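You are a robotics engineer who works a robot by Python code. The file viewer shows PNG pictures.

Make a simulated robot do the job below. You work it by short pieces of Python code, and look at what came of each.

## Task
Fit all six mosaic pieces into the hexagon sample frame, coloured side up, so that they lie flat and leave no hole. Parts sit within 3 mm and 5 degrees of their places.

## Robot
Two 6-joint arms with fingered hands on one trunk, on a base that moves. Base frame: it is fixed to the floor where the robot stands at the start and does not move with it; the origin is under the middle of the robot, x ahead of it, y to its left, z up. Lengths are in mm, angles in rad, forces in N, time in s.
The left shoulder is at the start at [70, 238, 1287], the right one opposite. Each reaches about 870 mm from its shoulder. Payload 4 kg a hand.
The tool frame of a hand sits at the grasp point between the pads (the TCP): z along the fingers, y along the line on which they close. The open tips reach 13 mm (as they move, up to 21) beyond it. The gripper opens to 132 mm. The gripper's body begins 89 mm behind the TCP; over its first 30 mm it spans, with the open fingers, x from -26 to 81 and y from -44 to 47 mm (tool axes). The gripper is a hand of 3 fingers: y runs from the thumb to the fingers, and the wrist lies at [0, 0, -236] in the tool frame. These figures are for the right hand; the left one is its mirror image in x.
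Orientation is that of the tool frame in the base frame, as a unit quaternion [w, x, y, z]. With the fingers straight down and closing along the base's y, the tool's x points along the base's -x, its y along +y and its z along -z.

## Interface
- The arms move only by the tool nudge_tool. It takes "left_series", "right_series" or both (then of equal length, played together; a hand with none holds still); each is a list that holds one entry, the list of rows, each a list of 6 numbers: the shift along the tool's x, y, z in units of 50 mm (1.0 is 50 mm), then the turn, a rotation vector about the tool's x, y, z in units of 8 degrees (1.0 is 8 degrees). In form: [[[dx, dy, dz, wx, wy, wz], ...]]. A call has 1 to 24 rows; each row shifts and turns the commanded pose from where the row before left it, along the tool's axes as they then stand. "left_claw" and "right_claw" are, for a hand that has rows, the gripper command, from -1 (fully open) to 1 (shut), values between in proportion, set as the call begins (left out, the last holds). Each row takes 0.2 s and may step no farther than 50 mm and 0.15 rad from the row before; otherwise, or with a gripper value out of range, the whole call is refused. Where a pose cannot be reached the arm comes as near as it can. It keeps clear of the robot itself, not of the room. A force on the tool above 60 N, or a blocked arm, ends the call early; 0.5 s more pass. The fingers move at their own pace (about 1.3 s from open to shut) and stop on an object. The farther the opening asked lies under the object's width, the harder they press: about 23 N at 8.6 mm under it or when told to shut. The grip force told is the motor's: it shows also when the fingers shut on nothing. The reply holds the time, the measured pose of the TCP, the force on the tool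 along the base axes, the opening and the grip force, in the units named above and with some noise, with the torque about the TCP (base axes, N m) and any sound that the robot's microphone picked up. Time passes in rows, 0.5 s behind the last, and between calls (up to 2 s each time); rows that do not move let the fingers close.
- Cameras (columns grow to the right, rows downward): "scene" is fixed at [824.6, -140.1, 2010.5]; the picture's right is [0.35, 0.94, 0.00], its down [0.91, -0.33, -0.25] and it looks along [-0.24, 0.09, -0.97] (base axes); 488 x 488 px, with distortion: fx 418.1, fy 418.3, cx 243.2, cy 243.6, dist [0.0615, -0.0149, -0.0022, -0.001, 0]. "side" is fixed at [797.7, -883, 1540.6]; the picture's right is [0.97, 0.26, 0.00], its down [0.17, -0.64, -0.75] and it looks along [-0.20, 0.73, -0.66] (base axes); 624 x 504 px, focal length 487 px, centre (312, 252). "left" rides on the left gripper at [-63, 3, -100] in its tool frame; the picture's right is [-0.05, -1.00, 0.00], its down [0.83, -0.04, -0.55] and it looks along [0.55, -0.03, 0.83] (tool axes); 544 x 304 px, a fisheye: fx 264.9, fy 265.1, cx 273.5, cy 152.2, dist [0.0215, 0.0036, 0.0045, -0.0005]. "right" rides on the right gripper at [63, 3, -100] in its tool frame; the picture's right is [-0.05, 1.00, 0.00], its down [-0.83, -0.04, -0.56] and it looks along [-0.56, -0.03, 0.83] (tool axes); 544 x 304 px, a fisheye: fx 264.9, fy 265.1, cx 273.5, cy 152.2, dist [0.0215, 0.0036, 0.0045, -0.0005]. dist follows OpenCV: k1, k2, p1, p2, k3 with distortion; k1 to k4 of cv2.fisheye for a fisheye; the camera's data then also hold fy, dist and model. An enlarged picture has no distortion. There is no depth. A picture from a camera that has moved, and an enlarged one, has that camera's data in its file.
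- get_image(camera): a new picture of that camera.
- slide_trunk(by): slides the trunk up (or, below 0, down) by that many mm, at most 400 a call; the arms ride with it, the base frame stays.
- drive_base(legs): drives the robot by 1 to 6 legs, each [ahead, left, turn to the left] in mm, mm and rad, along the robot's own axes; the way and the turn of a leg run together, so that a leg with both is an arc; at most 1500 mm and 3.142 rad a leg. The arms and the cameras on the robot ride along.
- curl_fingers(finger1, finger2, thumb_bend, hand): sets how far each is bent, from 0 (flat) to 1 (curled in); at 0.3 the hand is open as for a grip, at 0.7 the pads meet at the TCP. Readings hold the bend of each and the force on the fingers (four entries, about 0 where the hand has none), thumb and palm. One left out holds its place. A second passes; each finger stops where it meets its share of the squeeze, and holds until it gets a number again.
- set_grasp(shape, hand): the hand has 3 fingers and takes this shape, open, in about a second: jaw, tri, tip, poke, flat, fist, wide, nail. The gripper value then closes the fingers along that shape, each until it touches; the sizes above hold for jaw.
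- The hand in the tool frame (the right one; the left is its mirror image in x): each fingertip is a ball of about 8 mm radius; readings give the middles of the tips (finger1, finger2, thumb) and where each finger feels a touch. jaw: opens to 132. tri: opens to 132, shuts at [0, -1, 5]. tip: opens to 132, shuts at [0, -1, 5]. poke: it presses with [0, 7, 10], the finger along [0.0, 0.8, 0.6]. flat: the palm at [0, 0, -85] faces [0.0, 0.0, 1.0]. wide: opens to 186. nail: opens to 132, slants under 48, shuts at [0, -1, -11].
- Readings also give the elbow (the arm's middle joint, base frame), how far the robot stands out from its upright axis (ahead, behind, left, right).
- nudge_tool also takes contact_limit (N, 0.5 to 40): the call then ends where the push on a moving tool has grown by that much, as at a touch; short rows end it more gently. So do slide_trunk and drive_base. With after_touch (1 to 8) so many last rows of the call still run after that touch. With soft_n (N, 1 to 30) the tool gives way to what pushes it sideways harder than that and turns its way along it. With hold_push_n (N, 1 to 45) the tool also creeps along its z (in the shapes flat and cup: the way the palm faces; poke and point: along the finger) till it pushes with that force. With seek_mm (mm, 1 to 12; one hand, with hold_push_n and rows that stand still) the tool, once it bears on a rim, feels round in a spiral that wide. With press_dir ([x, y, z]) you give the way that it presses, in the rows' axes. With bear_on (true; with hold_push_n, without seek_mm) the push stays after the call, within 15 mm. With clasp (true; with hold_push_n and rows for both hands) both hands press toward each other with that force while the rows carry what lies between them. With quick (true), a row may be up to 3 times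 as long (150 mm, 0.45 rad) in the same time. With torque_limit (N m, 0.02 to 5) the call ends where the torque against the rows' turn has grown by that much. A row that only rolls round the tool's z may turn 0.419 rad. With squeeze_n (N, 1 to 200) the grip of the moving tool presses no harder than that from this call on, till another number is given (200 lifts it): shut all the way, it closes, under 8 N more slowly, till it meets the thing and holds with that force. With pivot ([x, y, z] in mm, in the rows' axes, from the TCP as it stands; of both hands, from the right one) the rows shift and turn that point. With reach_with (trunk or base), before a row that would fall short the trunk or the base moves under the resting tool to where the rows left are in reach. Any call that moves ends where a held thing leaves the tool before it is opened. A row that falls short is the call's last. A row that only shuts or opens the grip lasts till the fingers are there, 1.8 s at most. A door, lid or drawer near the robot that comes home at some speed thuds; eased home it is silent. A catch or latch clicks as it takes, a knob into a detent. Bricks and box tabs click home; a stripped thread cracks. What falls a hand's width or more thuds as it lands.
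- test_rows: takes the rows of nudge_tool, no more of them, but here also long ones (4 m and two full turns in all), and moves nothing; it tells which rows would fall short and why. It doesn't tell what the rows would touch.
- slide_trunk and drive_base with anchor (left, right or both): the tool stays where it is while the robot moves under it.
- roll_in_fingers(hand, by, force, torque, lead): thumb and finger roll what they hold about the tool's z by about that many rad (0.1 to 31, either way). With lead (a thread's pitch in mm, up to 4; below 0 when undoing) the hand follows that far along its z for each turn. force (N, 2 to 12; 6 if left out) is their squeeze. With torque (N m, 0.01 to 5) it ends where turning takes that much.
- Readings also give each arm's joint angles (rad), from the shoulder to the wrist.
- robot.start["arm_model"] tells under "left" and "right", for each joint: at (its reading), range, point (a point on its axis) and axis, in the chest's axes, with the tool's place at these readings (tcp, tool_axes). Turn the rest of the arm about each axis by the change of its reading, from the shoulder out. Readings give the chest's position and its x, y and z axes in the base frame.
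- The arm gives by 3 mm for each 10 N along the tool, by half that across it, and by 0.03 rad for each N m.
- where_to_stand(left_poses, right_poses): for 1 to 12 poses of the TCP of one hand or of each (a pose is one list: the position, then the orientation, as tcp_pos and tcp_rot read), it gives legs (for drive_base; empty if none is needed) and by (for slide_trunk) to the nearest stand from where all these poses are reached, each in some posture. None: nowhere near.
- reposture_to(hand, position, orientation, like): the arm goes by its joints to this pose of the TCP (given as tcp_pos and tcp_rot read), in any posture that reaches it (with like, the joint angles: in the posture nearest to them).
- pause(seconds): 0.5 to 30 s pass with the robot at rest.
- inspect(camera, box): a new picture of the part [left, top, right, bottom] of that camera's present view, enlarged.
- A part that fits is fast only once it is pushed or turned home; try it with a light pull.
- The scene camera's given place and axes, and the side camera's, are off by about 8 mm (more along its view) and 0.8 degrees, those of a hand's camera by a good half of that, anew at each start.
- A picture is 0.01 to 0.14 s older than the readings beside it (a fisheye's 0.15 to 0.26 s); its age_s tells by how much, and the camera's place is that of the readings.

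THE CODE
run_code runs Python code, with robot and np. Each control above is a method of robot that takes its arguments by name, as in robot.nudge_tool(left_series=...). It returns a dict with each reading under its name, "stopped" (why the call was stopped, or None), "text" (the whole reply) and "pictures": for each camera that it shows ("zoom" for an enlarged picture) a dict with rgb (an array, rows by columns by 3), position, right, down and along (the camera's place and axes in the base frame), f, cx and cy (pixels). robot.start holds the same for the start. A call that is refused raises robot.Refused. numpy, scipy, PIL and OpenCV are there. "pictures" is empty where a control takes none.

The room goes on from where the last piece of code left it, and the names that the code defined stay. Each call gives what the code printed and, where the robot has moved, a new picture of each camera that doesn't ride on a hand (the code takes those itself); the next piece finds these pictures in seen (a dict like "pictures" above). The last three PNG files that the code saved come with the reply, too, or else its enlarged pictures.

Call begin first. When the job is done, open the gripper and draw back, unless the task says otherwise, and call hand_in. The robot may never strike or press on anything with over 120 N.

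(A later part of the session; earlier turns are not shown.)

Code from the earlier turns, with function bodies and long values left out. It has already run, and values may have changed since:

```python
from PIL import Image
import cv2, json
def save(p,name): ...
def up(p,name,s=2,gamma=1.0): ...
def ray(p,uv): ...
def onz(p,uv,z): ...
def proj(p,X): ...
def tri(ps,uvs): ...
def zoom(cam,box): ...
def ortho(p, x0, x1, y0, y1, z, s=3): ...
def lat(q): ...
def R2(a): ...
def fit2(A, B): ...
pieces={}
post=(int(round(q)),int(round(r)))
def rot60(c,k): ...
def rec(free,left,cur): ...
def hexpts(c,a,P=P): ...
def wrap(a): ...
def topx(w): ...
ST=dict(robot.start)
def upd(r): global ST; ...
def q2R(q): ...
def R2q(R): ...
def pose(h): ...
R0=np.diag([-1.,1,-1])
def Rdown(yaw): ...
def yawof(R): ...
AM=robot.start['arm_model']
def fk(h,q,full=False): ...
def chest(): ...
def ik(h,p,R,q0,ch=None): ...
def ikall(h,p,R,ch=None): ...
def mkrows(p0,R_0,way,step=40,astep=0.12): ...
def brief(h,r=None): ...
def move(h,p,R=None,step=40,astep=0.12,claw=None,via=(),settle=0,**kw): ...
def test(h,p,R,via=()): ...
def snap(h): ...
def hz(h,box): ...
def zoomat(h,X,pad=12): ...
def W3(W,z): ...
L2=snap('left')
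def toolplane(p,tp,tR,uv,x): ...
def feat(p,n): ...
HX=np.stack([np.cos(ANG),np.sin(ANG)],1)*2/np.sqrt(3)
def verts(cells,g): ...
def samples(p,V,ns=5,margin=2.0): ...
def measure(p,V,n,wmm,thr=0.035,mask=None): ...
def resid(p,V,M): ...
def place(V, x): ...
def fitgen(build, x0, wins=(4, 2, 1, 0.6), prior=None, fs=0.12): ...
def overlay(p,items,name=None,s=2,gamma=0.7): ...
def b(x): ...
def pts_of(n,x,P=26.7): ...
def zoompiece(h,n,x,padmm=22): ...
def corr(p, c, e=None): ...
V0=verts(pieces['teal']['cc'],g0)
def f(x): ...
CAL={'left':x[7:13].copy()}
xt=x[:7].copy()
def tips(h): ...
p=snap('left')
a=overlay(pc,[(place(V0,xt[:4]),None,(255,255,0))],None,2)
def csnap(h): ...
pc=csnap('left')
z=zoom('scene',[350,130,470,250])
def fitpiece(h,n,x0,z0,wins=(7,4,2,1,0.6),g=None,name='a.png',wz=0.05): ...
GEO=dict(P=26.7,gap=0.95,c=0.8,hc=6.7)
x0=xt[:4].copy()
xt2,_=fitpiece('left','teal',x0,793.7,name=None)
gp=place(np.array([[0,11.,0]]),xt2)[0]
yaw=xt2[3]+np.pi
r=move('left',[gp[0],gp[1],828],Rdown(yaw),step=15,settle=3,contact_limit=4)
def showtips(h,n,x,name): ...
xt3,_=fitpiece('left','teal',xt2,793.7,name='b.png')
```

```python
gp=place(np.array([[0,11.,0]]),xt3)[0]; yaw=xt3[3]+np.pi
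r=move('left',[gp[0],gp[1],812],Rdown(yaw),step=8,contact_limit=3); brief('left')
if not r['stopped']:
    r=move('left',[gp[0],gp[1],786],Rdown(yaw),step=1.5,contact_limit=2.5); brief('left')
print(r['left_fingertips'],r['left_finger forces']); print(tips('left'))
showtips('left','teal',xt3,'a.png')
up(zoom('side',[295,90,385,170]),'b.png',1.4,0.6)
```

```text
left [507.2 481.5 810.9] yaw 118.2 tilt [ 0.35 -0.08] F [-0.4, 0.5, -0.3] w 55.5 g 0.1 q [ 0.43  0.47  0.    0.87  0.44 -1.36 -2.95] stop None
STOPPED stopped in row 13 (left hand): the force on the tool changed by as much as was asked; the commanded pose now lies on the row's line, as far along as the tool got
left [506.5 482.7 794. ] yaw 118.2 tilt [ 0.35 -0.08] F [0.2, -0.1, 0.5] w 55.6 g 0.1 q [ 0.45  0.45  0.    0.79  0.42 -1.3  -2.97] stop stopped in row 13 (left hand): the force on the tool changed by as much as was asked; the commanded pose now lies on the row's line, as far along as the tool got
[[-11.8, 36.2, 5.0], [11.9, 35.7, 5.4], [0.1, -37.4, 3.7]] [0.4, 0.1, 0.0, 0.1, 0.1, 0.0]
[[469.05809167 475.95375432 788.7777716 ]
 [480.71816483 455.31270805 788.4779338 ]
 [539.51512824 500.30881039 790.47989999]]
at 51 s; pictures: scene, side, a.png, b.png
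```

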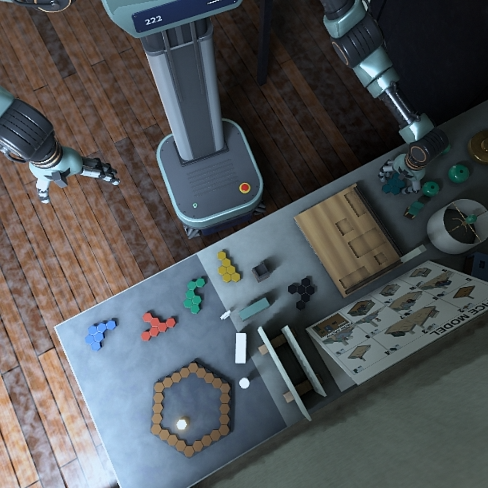

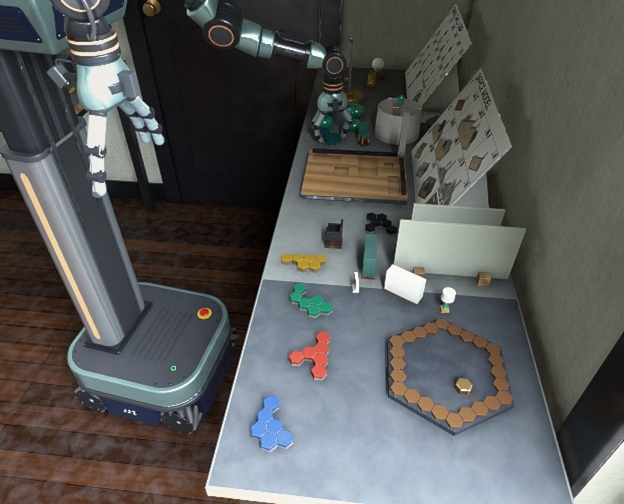

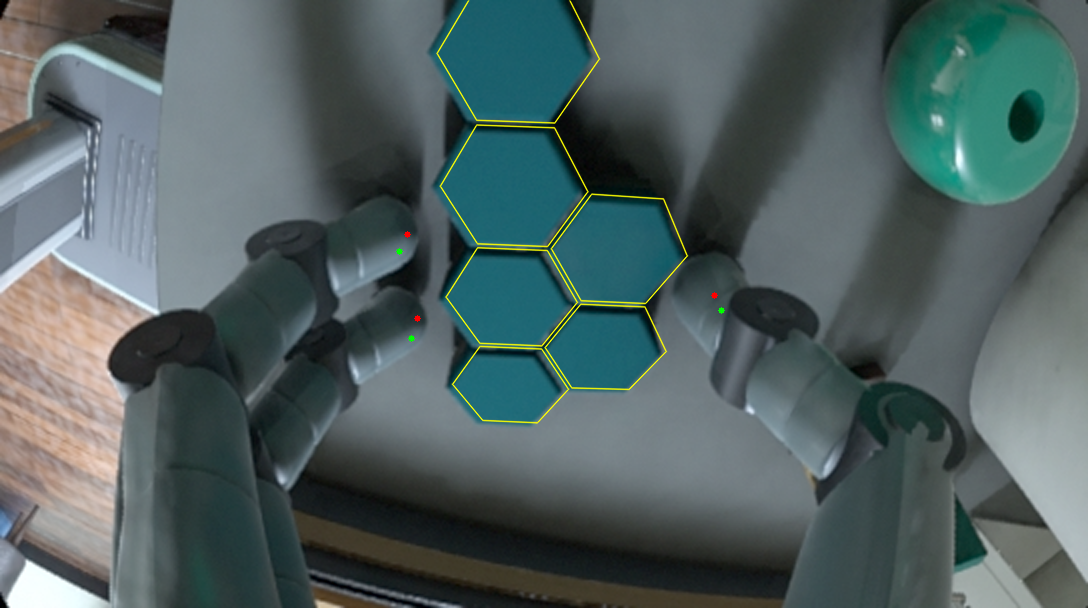

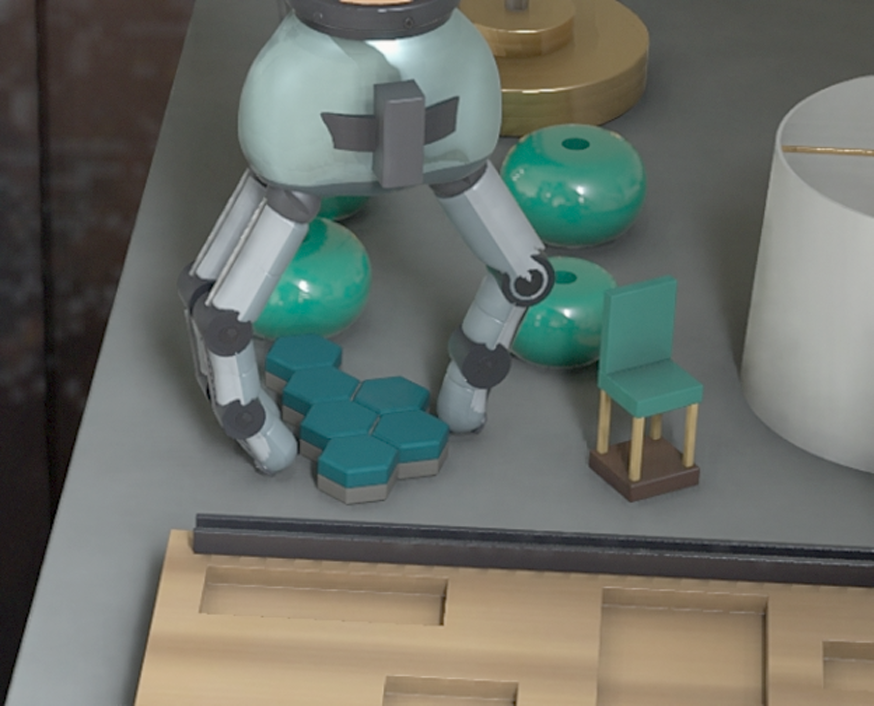

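```python
def rel(h,d=(0,0,0),w=(0,0,0),n=1,claw=None,settle=0,**kw):
    # shift d (mm) and turn w (rad) in tool axes, split in n rows
    rows=[[*(np.array(d,float)/n/50),*(np.degrees(np.array(w,float))/n/8)]]*n+[[0.]*6]*settle
    rows=[[float(v) for v in r] for r in rows]
    while rows:
        a={h+'_series':[rows[:24]]}
        if claw is not None: a[h+'_claw']=claw
        r=upd(robot.nudge_tool(**a,**kw)); rows=rows[24:]
        if r['stopped']: print('STOPPED',r['stopped'][:110]); break
    return r
rel('left',(0,0,-1.5))
r=rel('left',claw=1,n=6,squeeze_n=10); brief('left'); print(r['left_fingertips'],r['left_finger forces'])
r=rel('left',(0,0,-24),n=4,settle=3); brief('left'); print(r['left_fingertips'],r['left_finger forces'],r['left_mean force'])
g=robot.get_image(camera='left'); print(g.keys()); print(g['text'])
up(g['pictures']['left'],'a.png',2,0.7); up(zoom('side',[295,90,385,170]),'b.png',1.4,0.6)
```

```text
left [505.3 483.2 794.9] yaw 118.2 tilt [0.41 0.02] F [0.2, -0.3, 0.4] w 37.1 g 6.7 q [ 0.45  0.45  0.    0.79  0.42 -1.3  -2.97] stop None
[[-12.2, 25.6, 5.0], [12.4, 26.7, 5.1], [0.0, -27.1, 4.0]] [3.1, 2.9, 0.1, 0.0, 5.8, 0.0]
left [504.5 483.2 820.3] yaw 118.2 tilt [0.41 0.02] F [-0.6, 0.0, 0.3] w 36.4 g 9.6 q [ 0.41  0.48  0.    0.93  0.45 -1.4  -2.93] stop None
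[[-12.2, 25.6, 5.0], [12.4, 26.7, 5.1], [0.4, -26.0, 4.1]] [4.5, 4.3, 0.1, 0.0, 8.4, 0.0] [-0.26, 0.02, -1.02]
dict_keys(['stopped', 'text', 'taken', 'pictures'])
taken
at 55 s; pictures: scene, side, a.png, b.png
```

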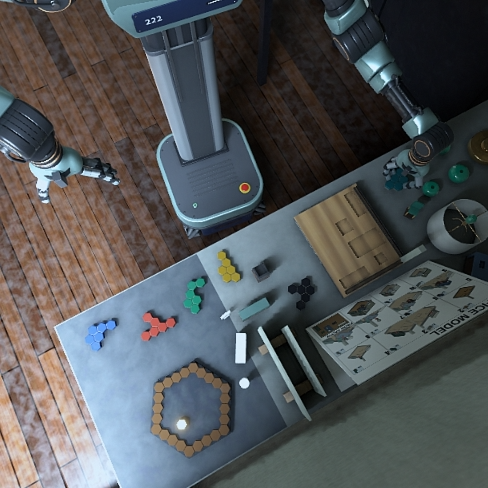

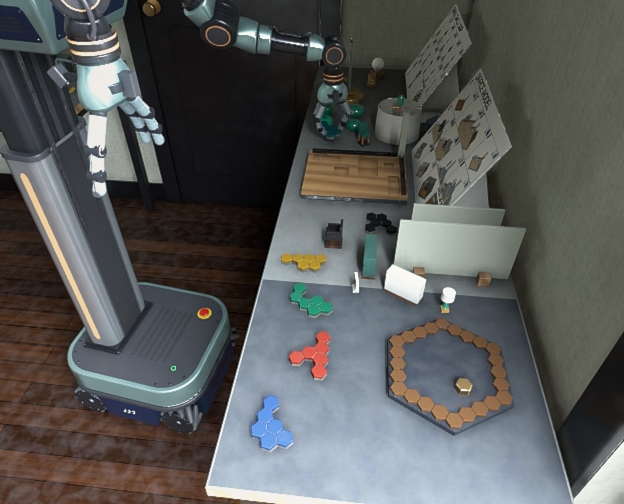

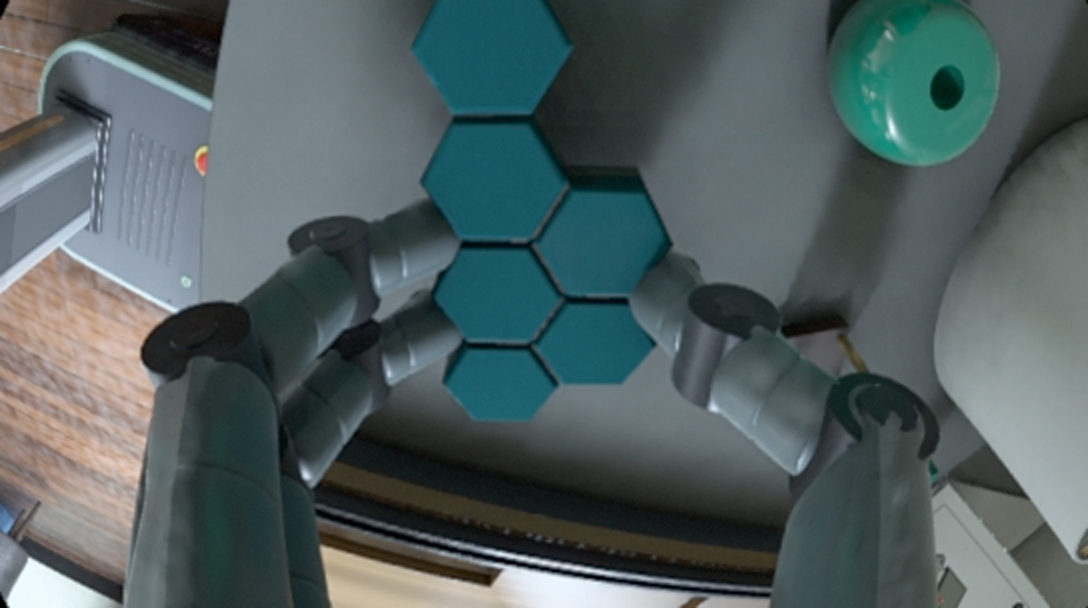

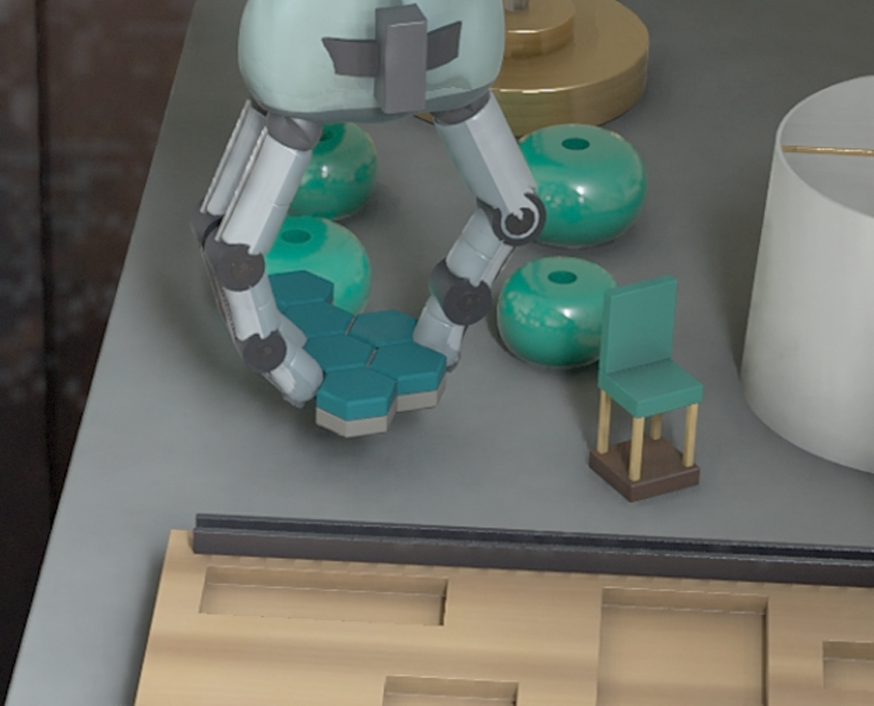

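```python
import itertools
PP=26.5
def segs_of(cells,P=PP,gap=0.9):
    cen=lat(cells)*P; Vv=cen[:,None,:]+HX[None]*(P-gap)/2
    return Vv.reshape(-1,2),np.roll(Vv,-1,1).reshape(-1,2)
def sdist(X,A,B):
    d=B-A; t=np.clip(np.einsum('nsk,sk->ns',X[:,None,:]-A[None],d)/np.sum(d*d,1),0,1)
    Cq=A[None]+t[...,None]*d[None]; D=np.linalg.norm(X[:,None,:]-Cq,axis=2); return D,Cq
def hitball(A,B,x,sg,rb=8.):
    ys=np.arange(95,-60,-0.5)*sg; X=np.c_[np.full(len(ys),x),ys]
    D,Cq=sdist(X,A,B); k=np.nonzero(D.min(1)<=rb)[0]
    if not len(k): return None
    k=k[0]; js=np.nonzero(D[k]<=rb+0.7)[0]; ns=(X[k]-Cq[k,js])/D[k,js][:,None]
    an=np.degrees(np.arctan2(ns[:,0],ns[:,1]*sg)); j0=D[k,js].argmin()
    if an.max()-an.min()>45: return X[k],an.min(),an.max()
    return X[k],an[j0],an[j0]
cand={}
for n,d in pieces.items():
    G=d['goal']; com=(lat(G)*PP).mean(0); A,B=segs_of(G); out=[]
    for th in range(0,360,15):
        R=R2(np.radians(th)); a=(A-com)@R; b=(B-com)@R   # grip frame: y thumb->fingers
        for off in np.arange(-22,22.1,1.1):
            h1=hitball(a,b,off+12,1);h2=hitball(a,b,off-12,1);h3=hitball(a,b,off,-1)
            if None in (h1,h2,h3) : continue
            if abs(h1[0][1]-h2[0][1])>5: continue
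            span=(h1[0][1]+h2[0][1])/2-h3[0][1]
            if span>16+118 or span<30: continue
            if max(min(abs(h[1]),abs(h[2])) for h in (h1,h2,h3))>50: continue
            # thumb must be able to push along y, finger pair too
            e3=0 if h3[1]<=0<=h3[2] else min(abs(h3[1]),abs(h3[2]))
            lo=(h1[1]+h2[1])/2; hi=(h1[2]+h2[2])/2; e1=0 if lo<=0<=hi else min(abs(lo),abs(hi))
            if e3>18 or e1>18: continue
            # thumb on a convex corner?
            l=hitball(a,b,off-2.5,-1); r_=hitball(a,b,off+2.5,-1)
            if l is None or r_ is None: continue
            if r_[1]-l[2]>22: continue
            balls=[]
            for h,sg in ((h1,1),(h2,1),(h3,-1)):
                for t in (0,4): balls.append(R@(h[0]+[0,sg*t])+com)
            balls=np.array(balls); blk=set()
            for m,e in list(pieces.items())+[('post',dict(goal=np.array([post])))]:
                if m!=n and sdist(balls,*segs_of(e['goal']))[0].min()<8.5: blk.add(m)
                elif m!=n and np.linalg.norm(balls[:,None]-(lat(e['goal'])*PP)[None],axis=2).min()<13: blk.add(m)
            mid=R@np.array([off,(h3[0][1]+(h1[0][1]+h2[0][1])/2)/2])+com
            out.append(dict(th=th,off=round(off,1),span=span,e=max(e1,e3),blk=frozenset(blk),mid=mid,ang=[(round(h[1]),round(h[2])) for h in (h1,h2,h3)],dy=h1[0][1]-h2[0][1],balls=balls[::2]))
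    cand[n]=out
    print(n); grp={}
    for c in out: grp.setdefault((c['th'],c['blk'],round(c['off']/13)),[]).append(c)
    for k,v in grp.items():
        c=min(v,key=lambda c:c['e']+abs(c['dy'])); print('  th',k[0],'off',v[0]['off'],v[-1]['off'],'best',c['off'],'span',c['span'],'e',round(c['e']),c['ang'],'dy',c['dy'],sorted(k[1]))
```

```text
ow']
green
  th 30 off -12.1 -11.0 best -11.0 span 119.25 e 4 [(40, 40), (-32, -32), (0, 0)] dy -0.5 ['black']
  th 45 off -4.4 2.2 best -1.1 span 107.25 e 15 [(15, 15), (-45, -45), (-15, -15)] dy 0.5 ['black']
  th 75 off 14.3 16.5 best 16.5 span 81.5 e 15 [(45, 45), (-27, -27), (15, 15)] dy 2.0 ['black', 'red']
  th 75 off 17.6 18.7 best 17.6 span 80.5 e 15 [(45, 45), (-18, -18), (15, 15)] dy 0.0 ['black']
  th 120 off -16.5 -15.4 best -15.4 span 54.5 e 0 [(-30, -30), (30, 30), (-30, 30)] dy 0.0 ['teal', 'yellow']
  th 120 off 11.0 12.1 best 11.0 span 56.0 e 0 [(30, 30), (-30, -30), (-30, 30)] dy 0.0 ['black', 'yellow']
  th 135 off -6.6 -6.6 best -6.6 span 61.75 e 15 [(-15, -15), (45, 45), (15, 15)] dy -4.5 ['teal', 'yellow']
  th 135 off -5.5 -5.5 best -5.5 span 61.25 e 16 [(-15, -15), (48, 48), (15, 15)] dy -3.5 ['teal', 'yellow']
  th 150 off 14.3 16.5 best 15.4 span 66.0 e 1 [(37, 37), (-36, -36), (0, 0)] dy 0.0 ['black', 'teal', 'yellow']
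  th 165 off -22.0 -19.8 best -20.9 span 80.5 e 15 [(17, 17), (-45, -45), (-15, -15)] dy 0.0 ['teal']
  th 165 off -18.7 -17.6 best -18.7 span 81.75 e 15 [(35, 35), (-42, -42), (-15, -15)] dy -3.5 ['teal']
  th 195 off -3.3 3.3 best 0.0 span 107.75 e 15 [(45, 45), (-15, -15), (15, 15)] dy -0.5 ['black', 'teal']
  th 210 off 11.0 12.1 best 11.0 span 119.0 e 5 [(32, 32), (-42, -42), (0, 0)] dy 1.0 ['black', 'teal']
  th 225 off -6.6 -6.6 best -6.6 span 106.0 e 15 [(-45, 15), (-45, -45), (-15, -15)] dy 5.0 ['black']
  th 255 off 8.8 12.1 best 11.0 span 81.0 e 15 [(45, 45), (-21, -21), (15, 15)] dy 1.0 ['black', 'yellow']
  th 270 off 19.8 19.8 best 19.8 span 40.0 e 6 [(42, 42), (-30, -30), (0, 0)] dy -1.0 ['teal']
  th 285 off 22.0 22.0 best 22.0 span 37.25 e 15 [(15, 15), (-45, -45), (-75, -15)] dy 4.5 ['teal']
  th 300 off 15.4 16.5 best 15.4 span 38.5 e 0 [(-10, -10), (9, 9), (-30, 30)] dy 0.0 ['teal']
  th 330 off -16.5 -14.3 best -15.4 span 66.0 e 1 [(36, 36), (-38, -38), (0, 0)] dy 0.0 ['black', 'yellow']
yellow
  th 0 off 8.8 8.8 best 8.8 span 56.0 e 0 [(30, 30), (-30, -30), (-30, 30)] dy 0.0 ['black', 'blue', 'red']
  th 45 off -22.0 -22.0 best -22.0 span 82.25 e 15 [(42, 42), (-33, -33), (-15, -15)] dy -4.5 ['blue', 'red']
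  th 75 off -7.7 -6.6 best -6.6 span 109.0 e 15 [(45, 45), (-33, -33), (15, 15)] dy 3.0 ['blue', 'red', 'teal']
  th 75 off -5.5 -1.1 best -4.4 span 107.75 e 15 [(45, 45), (-15, -15), (15, 15)] dy -0.5 ['blue', 'red', 'teal']
  th 90 off 6.6 8.8 best 7.7 span 119.25 e 1 [(38, 38), (-35, -35), (0, 0)] dy -0.5 ['blue', 'red', 'teal']
  th 135 off -11.0 -7.7 best -8.8 span 80.75 e 15 [(45, 45), (-20, -20), (15, 15)] dy 0.5 ['black', 'blue', 'green', 'post']
  th 150 off -4.4 -3.3 best -3.3 span 66.0 e 5 [(42, 42), (-31, -31), (0, 0)] dy -1.0 ['black', 'blue', 'post']
  th 150 off 17.6 18.7 best 18.7 span 53.75 e 4 [(-31, -31), (23, 23), (0, 0)] dy -0.5 ['blue', 'post', 'red']
  th 150 off 19.8 20.9 best 19.8 span 53.75 e 5 [(-22, -22), (32, 32), (0, 0)] dy 0.5 ['blue', 'post', 'red']
  th 180 off -22.0 -22.0 best -22.0 span 56.0 e 0 [(30, 30), (-30, -30), (-30, 30)] dy 0.0 ['black', 'blue', 'teal']
  th 180 off 4.4 4.4 best 4.4 span 56.0 e 0 [(30, 30), (-30, -30), (-30, 30)] dy 0.0 ['blue', 'red']
  th 210 off -12.1 -11.0 best -11.0 span 66.25 e 4 [(41, 41), (-33, -33), (0, 0)] dy -0.5 ['blue', 'red', 'teal']
  th 225 off -5.5 -1.1 best -4.4 span 80.25 e 15 [(15, 15), (-45, -45), (-15, -15)] dy 0.5 ['blue', 'red', 'teal']
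  th 255 off 12.1 12.1 best 12.1 span 106.0 e 15 [(45, 45), (-15, 45), (15, 15)] dy -5.0 ['blue', 'red', 'teal']
  th 270 off -8.8 -6.6 best -7.7 span 119.0 e 0 [(36, 36), (-36, -36), (0, 0)] dy 0.0 ['green', 'red', 'teal']
  th 285 off 4.4 5.5 best 5.5 span 82.25 e 4 [(42, 42), (-34, -34), (-15, 45)] dy -4.5 ['green', 'post', 'teal']
  th 315 off 16.5 18.7 best 18.7 span 80.75 e 15 [(45, 45), (-19, -19), (15, 15)] dy 0.5 ['black', 'blue', 'green', 'teal']
  th 315 off 19.8 19.8 best 19.8 span 80.0 e 15 [(45, 45), (-15, -15), (15, 15)] dy -1.0 ['black', 'blue', 'green', 'teal']
black
  th 0 off -17.6 -17.6 best -17.6 span 56.0 e 0 [(30, 30), (-30, -30), (-30, 30)] dy 0.0 ['red']
  th 30 off -8.8 -6.6 best -7.7 span 92.5 e 0 [(37, 37), (-37, -37), (0, 0)] dy 0.0 ['red', 'yellow']
  th 60 off 4.4 5.5 best 4.4 span 56.0 e 0 [(30, 30), (-30, -30), (-30, 30)] dy 0.0 ['green', 'red']
  th 75 off -18.7 -15.4 best -16.5 span 80.75 e 15 [(45, 45), (-20, -20), (15, 15)] dy 0.5 ['green', 'red']
  th 90 off -8.8 -7.7 best -7.7 span 66.0 e 0 [(36, 36), (-37, -37), (0, 0)] dy 0.0 ['green', 'red']
  th 105 off -2.2 4.4 best 1.1 span 107.75 e 15 [(15, 15), (-45, -45), (-15, -15)] dy 0.5 ['red']
  th 135 off 13.2 14.3 best 14.3 span 81.0 e 15 [(45, 45), (-29, -29), (15, 15)] dy 2.0 ['red', 'yellow']
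  th 135 off 15.4 16.5 best 15.4 span 80.75 e 15 [(45, 45), (-20, -20), (15, 15)] dy 0.5 ['red']
  th 150 off -22.0 -22.0 best -22.0 span 92.5 e 8 [(45, 45), (-29, -29), (0, 0)] dy -1.0 ['red', 'yellow']
  th 150 off -1.1 1.1 best 0.0 span 80.0 e 0 [(-27, -27), (27, 27), (0, 0)] dy 0.0 ['red', 'yellow']
  th 150 off 22.0 22.0 best 22.0 span 66.0 e 8 [(29, 29), (-45, -45), (0, 0)] dy 1.0 ['red', 'yellow']
  th 165 off -13.2 -13.2 best -13.2 span 81.75 e 1 [(37, 37), (-40, -40), (-15, 45)] dy -3.5 ['red', 'yellow']
  th 195 off -4.4 -3.3 best -4.4 span 81.75 e 4 [(35, 35), (-43, -43), (-45, 15)] dy 4.5 ['green', 'teal', 'yellow']
  th 210 off 6.6 8.8 best 7.7 span 92.5 e 0 [(37, 37), (-36, -36), (0, 0)] dy 0.0 ['green', 'teal', 'yellow']
  th 225 off 18.7 18.7 best 18.7 span 82.0 e 0 [(38, 38), (-38, -38), (-15, 45)] dy -4.0 ['green', 'red', 'teal', 'yellow']
  th 270 off -16.5 -14.3 best -15.4 span 92.5 e 1 [(35, 35), (-36, -36), (0, 0)] dy 0.0 ['green', 'red']
  th 285 off -8.8 -6.6 best -6.6 span 107.0 e 15 [(15, 15), (-45, -45), (-15, -15)] dy 2.0 ['green', 'red']
  th 285 off -5.5 -2.2 best -4.4 span 108.25 e 15 [(20, 20), (-45, -45), (-15, -15)] dy -0.5 ['green', 'red']
  th 315 off 11.0 11.0 best 11.0 span 81.75 e 2 [(40, 40), (-37, -37), (-45, 15)] dy 3.5 ['red']
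  th 330 off 22.0 22.0 best 22.0 span 92.25 e 9 [(28, 28), (-46, -46), (0, 0)] dy 1.5 ['yellow']
teal
  th 15 off 22.0 22.0 best 22.0 span 82.25 e 15 [(33, 33), (-42, -42), (15, 15)] dy 4.5 ['black', 'green', 'yellow']
  th 60 off -8.8 -8.8 best -8.8 span 56.0 e 0 [(30, 30), (-30, -30), (-30, 30)] dy 0.0 ['blue', 'yellow']
  th 105 off -19.8 -19.8 best -19.8 span 80.0 e 15 [(15, 15), (-45, -45), (-15, -15)] dy 1.0 ['blue']
  th 105 off -18.7 -16.5 best -18.7 span 80.75 e 15 [(19, 19), (-45, -45), (-15, -15)] dy -0.5 ['blue']
  th 135 off -5.5 -4.4 best -5.5 span 82.25 e 4 [(34, 34), (-42, -42), (-45, 15)] dy 4.5 ['blue', 'green']
  th 150 off 6.6 8.8 best 7.7 span 119.0 e 0 [(36, 36), (-36, -36), (0, 0)] dy 0.0 ['blue', 'green']
  th 165 off -12.1 -12.1 best -12.1 span 106.0 e 15 [(-45, 15), (-45, -45), (-15, -15)] dy 5.0 ['green']
  th 195 off 1.1 5.5 best 4.4 span 80.25 e 15 [(45, 45), (-15, -15), (15, 15)] dy -0.5 ['yellow']
  th 210 off 11.0 12.1 best 11.0 span 66.25 e 4 [(33, 33), (-41, -41), (0, 0)] dy 0.5 ['yellow']
  th 240 off -4.4 -4.4 best -4.4 span 56.0 e 0 [(30, 30), (-30, -30), (-30, 30)] dy 0.0 ['yellow']
  th 240 off 22.0 22.0 best 22.0 span 56.0 e 0 [(30, 30), (-30, -30), (-30, 30)] dy 0.0 ['blue']
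  th 270 off -20.9 -19.8 best -19.8 span 53.75 e 5 [(-32, -32), (22, 22), (0, 0)] dy -0.5 ['green', 'yellow']
  th 270 off -18.7 -17.6 best -18.7 span 53.75 e 4 [(-23, -23), (31, 31), (0, 0)] dy 0.5 ['green', 'yellow']
  th 270 off 3.3 4.4 best 3.3 span 66.0 e 5 [(31, 31), (-42, -42), (0, 0)] dy 1.0 ['blue', 'green']
  th 285 off 7.7 11.0 best 8.8 span 80.75 e 15 [(20, 20), (-45, -45), (-15, -15)] dy -0.5 ['blue', 'green']
  th 330 off -8.8 -6.6 best -7.7 span 119.25 e 1 [(35, 35), (-38, -38), (0, 0)] dy 0.5 ['green']
  th 345 off 1.1 5.5 best 4.4 span 107.75 e 15 [(15, 15), (-45, -45), (-15, -15)] dy 0.5 ['green']
  th 345 off 6.6 7.7 best 6.6 span 109.0 e 15 [(33, 33), (-45, -45), (-15, -15)] dy -3.0 ['green']
at 55 s; pictures: none, as the robot has not moved
```

```python
def show(n):
    print(n); grp={}
    for c in cand[n]:
        if c['e']<10: grp.setdefault((c['th'],c['blk'],round(c['off']/13)),[]).append(c)
    for k,v in grp.items():
        c=min(v,key=lambda c:c['e']+abs(c['dy'])); print('  th',k[0],'off',c['off'],'span',c['span'],'e',round(c['e']),c['ang'],'dy',c['dy'],sorted(k[1]))
show('blue'); show('red')
def cost(c): return c['e']/5+abs(c['dy'])/2+abs(c['off'])/10+(0 if c['ang'][2][1]-c['ang'][2][0]>40 else 1)+c['span']/120
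res=[]
for order in itertools.permutations(pieces):
    tot=[]
    for i,n in enumerate(order):
        ok=[c for c in cand[n] if not (c['blk']&(set(order[:i])|{'post'}))]
        tot.append(min(ok,key=cost) if ok else None)
    res.append((sum(cost(c) if c else 10 for c in tot),order,tot))
res.sort(key=lambda r:r[0])
for s_,o,t in res[:10]: print(round(s_,1),[(n,c and (c['th'],float(c['off']),float(c['span']))) for n,c in zip(o,t)])
```

```text
blue
  th 0 off 6.6 span 56.0 e 0 [(30, 30), (-30, -30), (-30, 30)] dy 0.0 ['post', 'yellow']
  th 30 off -15.4 span 93.0 e 1 [(35, 35), (-36, -36), (0, 0)] dy 0.0 ['red', 'yellow']
  th 60 off 6.6 span 102.0 e 0 [(30, 30), (-30, -30), (-30, 30)] dy 0.0 ['red', 'teal']
  th 150 off -3.3 span 66.0 e 5 [(41, 41), (-31, -31), (0, 0)] dy -1.0 ['yellow']
  th 180 off -19.8 span 56.0 e 0 [(30, 30), (-30, -30), (-30, 30)] dy 0.0 ['yellow']
  th 180 off 6.6 span 56.0 e 0 [(30, 30), (-30, -30), (-30, 30)] dy 0.0 ['post']
  th 210 off -7.7 span 66.0 e 0 [(36, 36), (-37, -37), (0, 0)] dy 0.0 ['post', 'teal']
  th 270 off -3.3 span 92.75 e 4 [(40, 40), (-32, -32), (0, 0)] dy -0.5 ['teal', 'yellow']
  th 285 off 7.7 span 82.5 e 5 [(34, 34), (-43, -43), (-15, 45)] dy -3.0 ['teal', 'yellow']
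  th 330 off -19.8 span 53.25 e 5 [(-33, -33), (22, 22), (0, 0)] dy -0.5 ['post', 'yellow']
  th 330 off -18.7 span 53.25 e 4 [(-24, -24), (31, 31), (0, 0)] dy 0.5 ['post', 'yellow']
red
  th 15 off 15.4 span 82.25 e 2 [(40, 40), (-36, -36), (-45, 15)] dy 3.5 ['yellow']
  th 135 off -3.3 span 82.0 e 2 [(37, 37), (-40, -40), (-45, 15)] dy 4.0 ['black', 'blue']
  th 150 off 11.0 span 119.0 e 5 [(32, 32), (-42, -42), (0, 0)] dy 1.0 ['blue']
  th 210 off 18.7 span 53.75 e 4 [(-31, -31), (24, 24), (0, 0)] dy -0.5 ['blue', 'post', 'yellow']
  th 210 off 19.8 span 53.75 e 5 [(-22, -22), (32, 32), (0, 0)] dy 0.5 ['blue', 'post', 'yellow']
  th 225 off -16.5 span 81.75 e 2 [(37, 37), (-41, -41), (-15, 45)] dy -3.5 ['black', 'yellow']
  th 255 off -5.5 span 82.25 e 4 [(34, 34), (-42, -42), (-45, 15)] dy 4.5 ['black', 'green', 'yellow']
  th 270 off 7.7 span 92.5 e 0 [(36, 36), (-36, -36), (0, 0)] dy 0.0 ['black', 'green', 'yellow']
  th 330 off -11.0 span 119.25 e 4 [(40, 40), (-32, -32), (0, 0)] dy -0.5 ['black']
  th 345 off 2.2 span 81.75 e 3 [(41, 41), (-35, -35), (-15, 45)] dy -4.5 ['black', 'yellow']
19.3 [('black', (60, 4.4, 56.0)), ('green', (300, 15.4, 38.5)), ('teal', (240, -4.4, 56.0)), ('yellow', (180, 4.4, 56.0)), ('red', (150, 11.0, 119.0)), ('blue', None)]
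19.6 [('blue', (60, 6.6, 102.0)), ('red', (270, 7.7, 92.5)), ('black', (210, 7.7, 92.5)), ('green', (300, 15.4, 38.5)), ('teal', (240, -4.4, 56.0)), ('yellow', None)]
19.6 [('green', (120, 11.0, 56.0)), ('black', (150, 0.0, 80.0)), ('teal', (240, -4.4, 56.0)), ('yellow', (180, 4.4, 56.0)), ('red', (150, 11.0, 119.0)), ('blue', None)]
19.6 [('green', (120, 11.0, 56.0)), ('teal', (240, -4.4, 56.0)), ('black', (150, 0.0, 80.0)), ('yellow', (180, 4.4, 56.0)), ('red', (150, 11.0, 119.0)), ('blue', None)]
19.6 [('teal', (240, -4.4, 56.0)), ('green', (120, 11.0, 56.0)), ('black', (150, 0.0, 80.0)), ('yellow', (180, 4.4, 56.0)), ('red', (150, 11.0, 119.0)), ('blue', None)]
19.7 [('blue', (60, 6.6, 102.0)), ('black', (60, 4.4, 56.0)), ('red', (15, 15.4, 82.25)), ('green', (300, 15.4, 38.5)), ('teal', (240, -4.4, 56.0)), ('yellow', None)]
19.7 [('blue', (60, 6.6, 102.0)), ('black', (60, 4.4, 56.0)), ('green', (300, 15.4, 38.5)), ('red', (15, 15.4, 82.25)), ('teal', (240, -4.4, 56.0)), ('yellow', None)]
19.7 [('blue', (60, 6.6, 102.0)), ('black', (60, 4.4, 56.0)), ('green', (300, 15.4, 38.5)), ('teal', (240, -4.4, 56.0)), ('red', (15, 15.4, 82.25)), ('yellow', None)]
19.7 [('black', (60, 4.4, 56.0)), ('blue', (60, 6.6, 102.0)), ('red', (15, 15.4, 82.25)), ('green', (300, 15.4, 38.5)), ('teal', (240, -4.4, 56.0)), ('yellow', None)]
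19.7 [('black', (60, 4.4, 56.0)), ('blue', (60, 6.6, 102.0)), ('green', (300, 15.4, 38.5)), ('red', (15, 15.4, 82.25)), ('teal', (240, -4.4, 56.0)), ('yellow', None)]
at 55 s; pictures: none, as the robot has not moved
```

```python
r=rel('left',(0,0,-80),n=4); brief('left')
via=[([500,420,900],Rdown(np.radians(130))),([540,250,900],Rdown(np.radians(150)))]
t=test('left',[578,82,870],Rdown(np.radians(150)),via=via); print(t)
if 'fall short' not in t:
    r=move('left',[578,82,870],Rdown(np.radians(150)),via=via,step=25,settle=2); brief('left')
    up(snap('left'),'a.png',2,0.7); up(zoom('side',[260,160,420,290]),'b.png',1.4,0.7)
```

```text
left [504.2 482.6 899.6] yaw 118.4 tilt [-0.14  0.22] F [-0.2, 0.4, 0.2] w 36.6 g 9.9 q [ 0.36  0.56  0.    1.22  0.52 -1.63 -2.83] stop None
left hand would fall short: row 8 (row 8: the arm would meet the robot's body; short by 39.0 mm and 0.0 rad; the last pose is in reach with the trunk moved by 50.0 mm; with reach_with the robot looks for a place from which the rows are in reach)
left fingertips at the last pose, as now bent (base frame): [[556.0, 66.0, 868.0], [576.0, 53.0, 868.0], [592.0, 105.0, 869.0]]
at 56 s; pictures: scene, side
```

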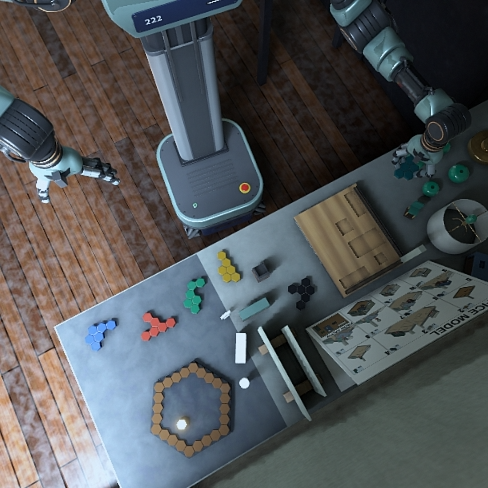

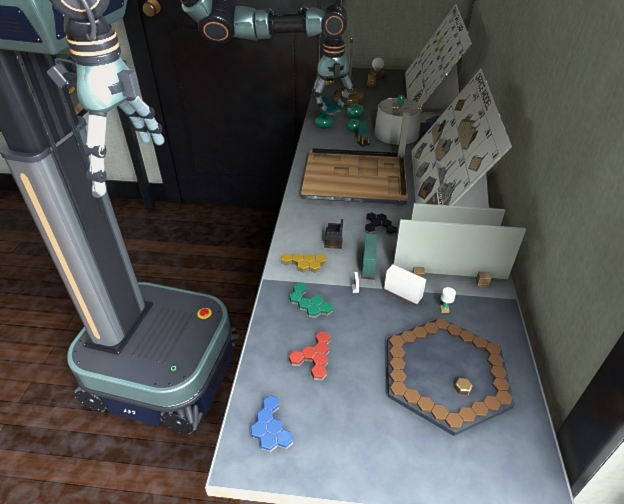

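```python
pr=np.array([330,-440,1000.]); o=ikall('right',pr,Rdown(np.pi/2)); print(o)
r=upd(robot.reposture_to(hand='right',position=pr.tolist(),orientation=[float(v) for v in R2q(Rdown(np.pi/2))],like=[float(v) for v in o[1]])); brief('right')
r=move('left',[478,280,890],Rdown(np.radians(150)),step=25,settle=1); brief('left')
r=upd(robot.drive_base(legs=[[100,-198,0]])); brief('left'); print(r['robot x, y, heading'],r['chest position'])
up(snap('left'),'a.png',2,0.7)
```

```text
None
Traceback (most recent call last):
  File "code28", line 3, in <module>
    r=upd(robot.reposture_to(hand='right',position=pr.tolist(),orientation=[float(v) for v in R2q(Rdown(np.pi/2))],like=[float(v) for v in o[1]])); brief('right')
                                                                                                                                           ~^^^
TypeError: 'NoneType' object is not subscriptable
at 56 s; pictures: none, as the robot has not moved
```

```python
def ikall(h,p,R,ch=None):
    out=[]; s=1 if h=='right' else -1
    for q0 in ([0.3,0.3,0,1.3,-s*0.3,-1.6,0],[0.0,0.8,0,1.8,-s*0.7,-1.6,0]):
      for q7 in (0,2,-2):
        q0[6]=q7
        q,e,mg,el=ik(h,np.array(p,float),R,q0,ch)
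        if e<2e-3:
            q=wrap(q)
            rg=np.array(AM[h]['range']); mg=np.minimum(q-rg[:,0],rg[:,1]-q); mg[2]=9
            out.append((mg[:6].min(),q,el)); break
      if out and out[-1][0]>0: break
    return max(out,key=lambda o:o[0]) if out else None
for pr in ([330,-440,1000.],[380,-420,950.],[400,-400,930.]):
    print(pr,ikall('right',pr,Rdown(np.pi/2)))
```

```text
[330, -440, 1000.0] None
[380, -420, 950.0] (np.float64(0.358216919121642), array([-0.1511212 ,  0.87857417,  0.        ,  1.92493719,  0.86982516,
       -1.64891308, -2.87018519]), array([  69.42466908, -482.60457914, 1180.97463595]))
[400, -400, 930.0] (np.float64(0.27103894476840384), array([-0.05554063,  0.68004842,  0.        ,  1.85445857,  0.69124353,
       -1.73609106, -2.96178473]), array([  86.70296454, -437.47365206, 1137.19828075]))
at 56 s; pictures: none, as the robot has not moved
```

```python
pr=np.array([340,-440,940.]); o=ikall('right',pr,R0); print(o)
r=upd(robot.reposture_to(hand='right',position=pr.tolist(),orientation=[float(v) for v in R2q(R0)],like=[float(v) for v in o[1]])); brief('right')
r=move('left',[478,280,890],Rdown(np.radians(150)),step=25,settle=1); brief('left')
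r=upd(robot.drive_base(legs=[[100,-198,0]])); brief('left'); print(r['robot x, y, heading'],r['chest position'])
up(snap('left'),'a.png',2,0.7)
```

```text
(np.float64(0.5321085588645063), array([-0.40722687,  1.16576207,  0.        ,  1.98116144,  1.04630945,
       -1.35038432, -1.18564701]), array([  48.05524259, -530.3429856 , 1259.91156673]))
right [ 340.3 -440.   939.8] yaw 0.0 tilt [-0.11  0.23] F [-0.4, 1.3, 0.0] w 131.9 g 0.1 q [-0.41  1.18  0.    1.99  1.05 -1.34 -1.18] stop None
left [477.4 280.  890.3] yaw 149.9 tilt [ 0. -0.] F [0.9, -0.6, -0.7] w 36.6 g 9.8 q [ 0.2   0.13  0.    1.61  0.13 -1.81 -2.09] stop None
left [576.9  82.8 890.2] yaw 150.2 tilt [-0.14 -0.08] F [0.4, -0.2, -0.5] w 36.6 g 9.9 q [ 0.2   0.13  0.    1.61  0.13 -1.81 -2.08] stop None
[96.9, -199.1, -0.001] [100.9, -198.7, 1388.3]
at 64 s; pictures: scene, side, a.png
```

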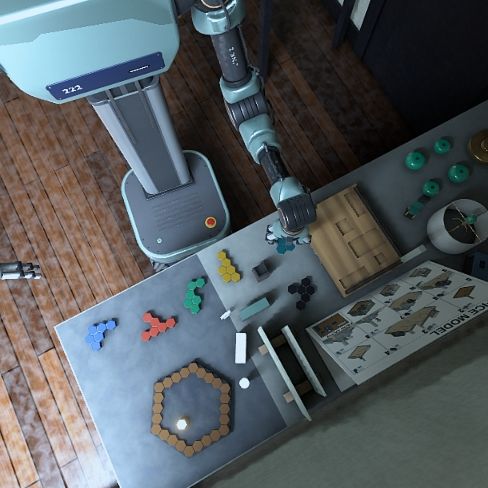

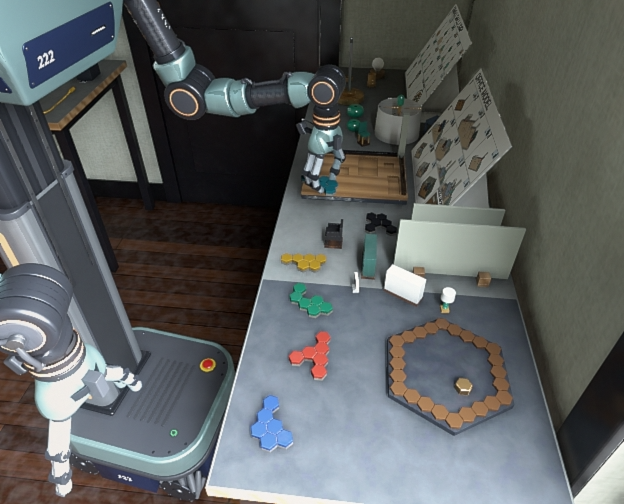

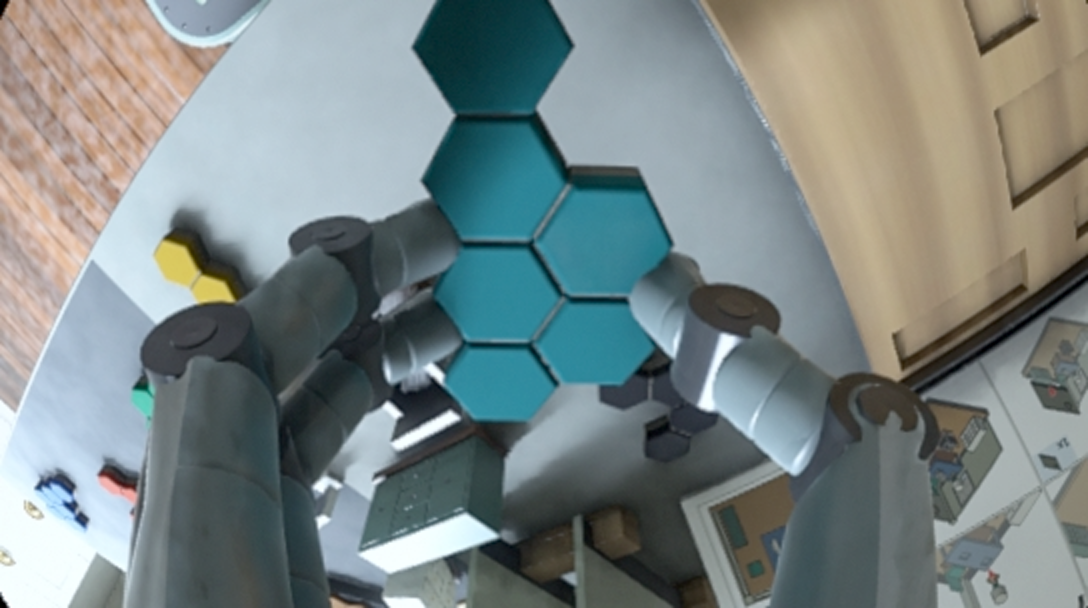

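```python
Rl=Rdown(np.radians(150))
r=move('left',[572,80,850],Rl,step=20)
r=move('left',[572,80,805],Rl,step=10,contact_limit=4); brief('left')
if not r['stopped']:
    r=rel('left',(0,0,16),n=12,contact_limit=2.5); brief('left')
up(zoom('side',[260,160,420,290]),'b.png',1.4,0.7)
if pose('left')[0][2]<799:
    r=rel('left',claw=0.2,n=5); brief('left')
    r=rel('left',(0,0,-100),n=5,settle=2); brief('left')
    up(snap('left'),'a.png',2,0.7)
```

```text
left [571.8  80.6 805.3] yaw 149.9 tilt [ 0.3 -0.2] F [-0.1, -0.7, -1.1] w 36.6 g 9.6 q [ 0.18  0.1   0.    1.37  0.1  -1.54 -2.12] stop None
STOPPED stopped in row 11 (left hand): the force on the tool changed by as much as was asked; the commanded pose now l
left [571.8  79.3 794.9] yaw 149.9 tilt [ 0.3 -0.2] F [-0.3, 0.7, 1.0] w 36.6 g 9.7 q [ 0.18  0.1   0.    1.34  0.1  -1.51 -2.12] stop stopped in row 11 (left hand): the force on the tool changed by as much as was asked; the commanded pose now lies on the row's line, as far along as the tool got
left [571.8  79.3 794.9] yaw 149.9 tilt [ 0.3 -0.2] F [0.5, 0.0, 0.1] w 52.9 g 0.0 q [ 0.18  0.1   0.    1.34  0.1  -1.51 -2.12] stop None
left [571.5  80.1 894.6] yaw 149.9 tilt [ 0.3 -0.2] F [0.9, 0.4, 0.1] w 52.9 g 0.0 q [ 0.18  0.13  0.    1.65  0.13 -1.82 -2.09] stop None
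at 74 s; pictures: scene, side, b.png, a.png
```

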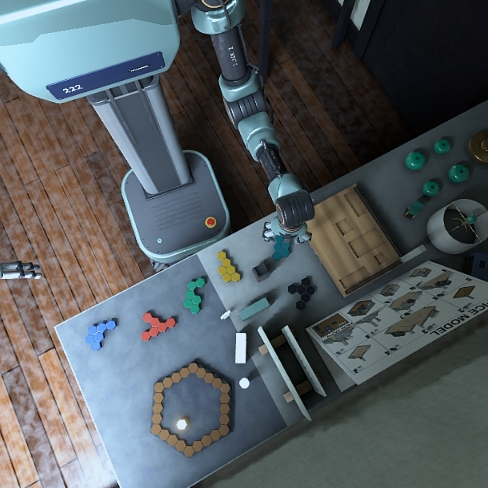

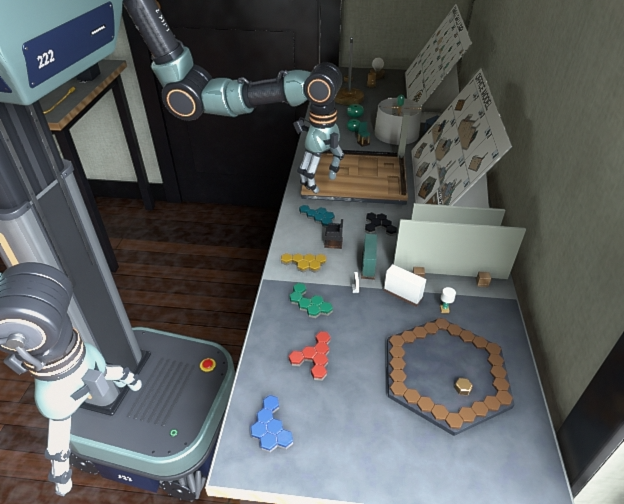

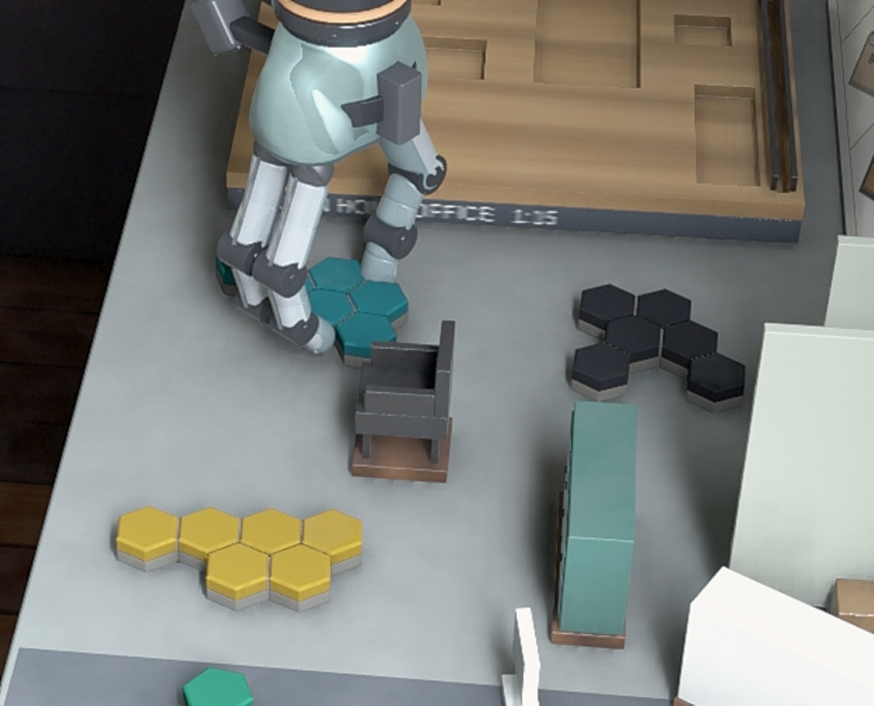

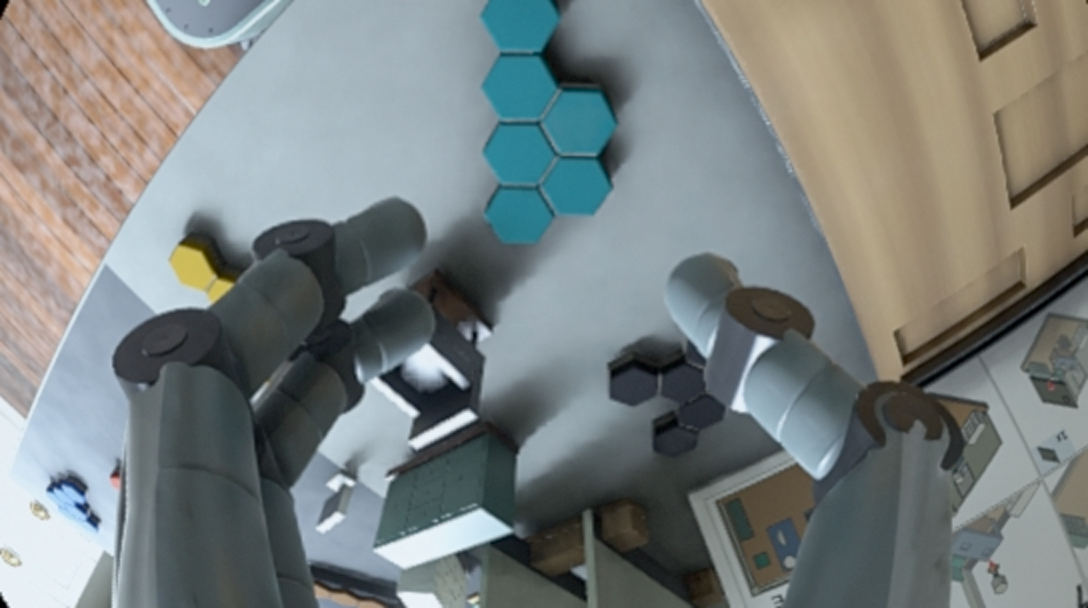

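```python
print(onz(L2,[(265,207),(185,214)],0))
sd2=seen['side']; sc2=seen['scene']
print(onz(sc2,[(262,85)],0), onz(sd2,[(114,272),(146,212)],0))
for z in (700,800,900): print(z,onz(sd2,[(125,63),(48,128)],z).round(0))
c=np.array(ST['chest position'])*[1,1,0]
for p in ([100,400,900],[50,420,900],[150,380,900],[0,450,900],[150,420,950],[200,400,950]):
    print(p,ikall('left',c+p,Rdown(np.radians(120))))
```

```text
[[-3.68022392e+02  4.38172005e+02  1.13686838e-13]
 [-4.66569510e+02  8.95693873e+02  0.00000000e+00]]
[[-476.81233196  449.55226111    0.        ]] [[-501.28882627  441.57913301    0.        ]
 [-593.87805355  893.5326656     0.        ]]
700 [[-653. 1113.  700.]
 [-575.  458.  700.]]
800 [[-481.  876.  800.]
 [-412.  299.  800.]]
900 [[-308.  638.  900.]
 [-248.  139.  900.]]
[100, 400, 900] None
[50, 420, 900] None
[150, 380, 900] None
[0, 450, 900] None
[150, 420, 950] None
[200, 400, 950] None
at 74 s; pictures: none, as the robot has not moved
```

```python
c=np.array(ST['chest position'])*[1,1,0]
via=[(c+[460,320,930],Rdown(np.radians(150)))]
t=test('left',c+[340,440,945],Rdown(np.radians(200)),via=via); print(t)
if 'fall short' not in t:
    r=move('left',c+[340,440,945],Rdown(np.radians(200)),via=via); brief('left')
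    r=upd(robot.drive_base(legs=[[-100,0,0]]))
    c=np.array(ST['chest position'])*[1,1,0]
    r=upd(robot.reposture_to(hand='left',position=(c+[330,380,1180]).tolist(),orientation=[float(v) for v in R2q(R0)],like=[-0.24,2.26,0,2.29,-1.96,-0.95,0.9])); brief('left'); print(r['stands out'],r['robot x, y, heading'],r['left_elbow'])
```

```text
every row is in reach
left fingertips at the last pose, as now bent (base frame): [[441.0, 205.0, 941.0], [463.0, 214.0, 941.0], [429.0, 274.0, 942.0]]
left [441.  241.7 946.9] yaw -159.7 tilt [-0.02  0.11] F [0.5, -0.2, 1.0] w 53.0 g 0.1 q [-0.4   1.18  0.    2.    1.05 -1.36 -0.81] stop None
Traceback (most recent call last):
  File "code33", line 9, in <module>
    r=upd(robot.reposture_to(hand='left',position=(c+[330,380,1180]).tolist(),orientation=[float(v) for v in R2q(R0)],like=[-0.24,2.26,0,2.29,-1.96,-0.95,0.9])); brief('left'); print(r['stands out'],r['robot x, y, heading'],r['left_elbow'])
          ~~~~~~~~~~~~~~~~~~^^^^^^^^^^^^^^^^^^^^^^^^^^^^^^^^^^^^^^^^^^^^^^^^^^^^^^^^^^^^^^^^^^^^^^^^^^^^^^^^^^^^^^^^^^^^^^^^^^^^^^^^^^^^^^^^^^^^^^^^^^^^^^^^^^^
Refused: it found no way there; nothing moved
at 79 s; pictures: scene, side
```

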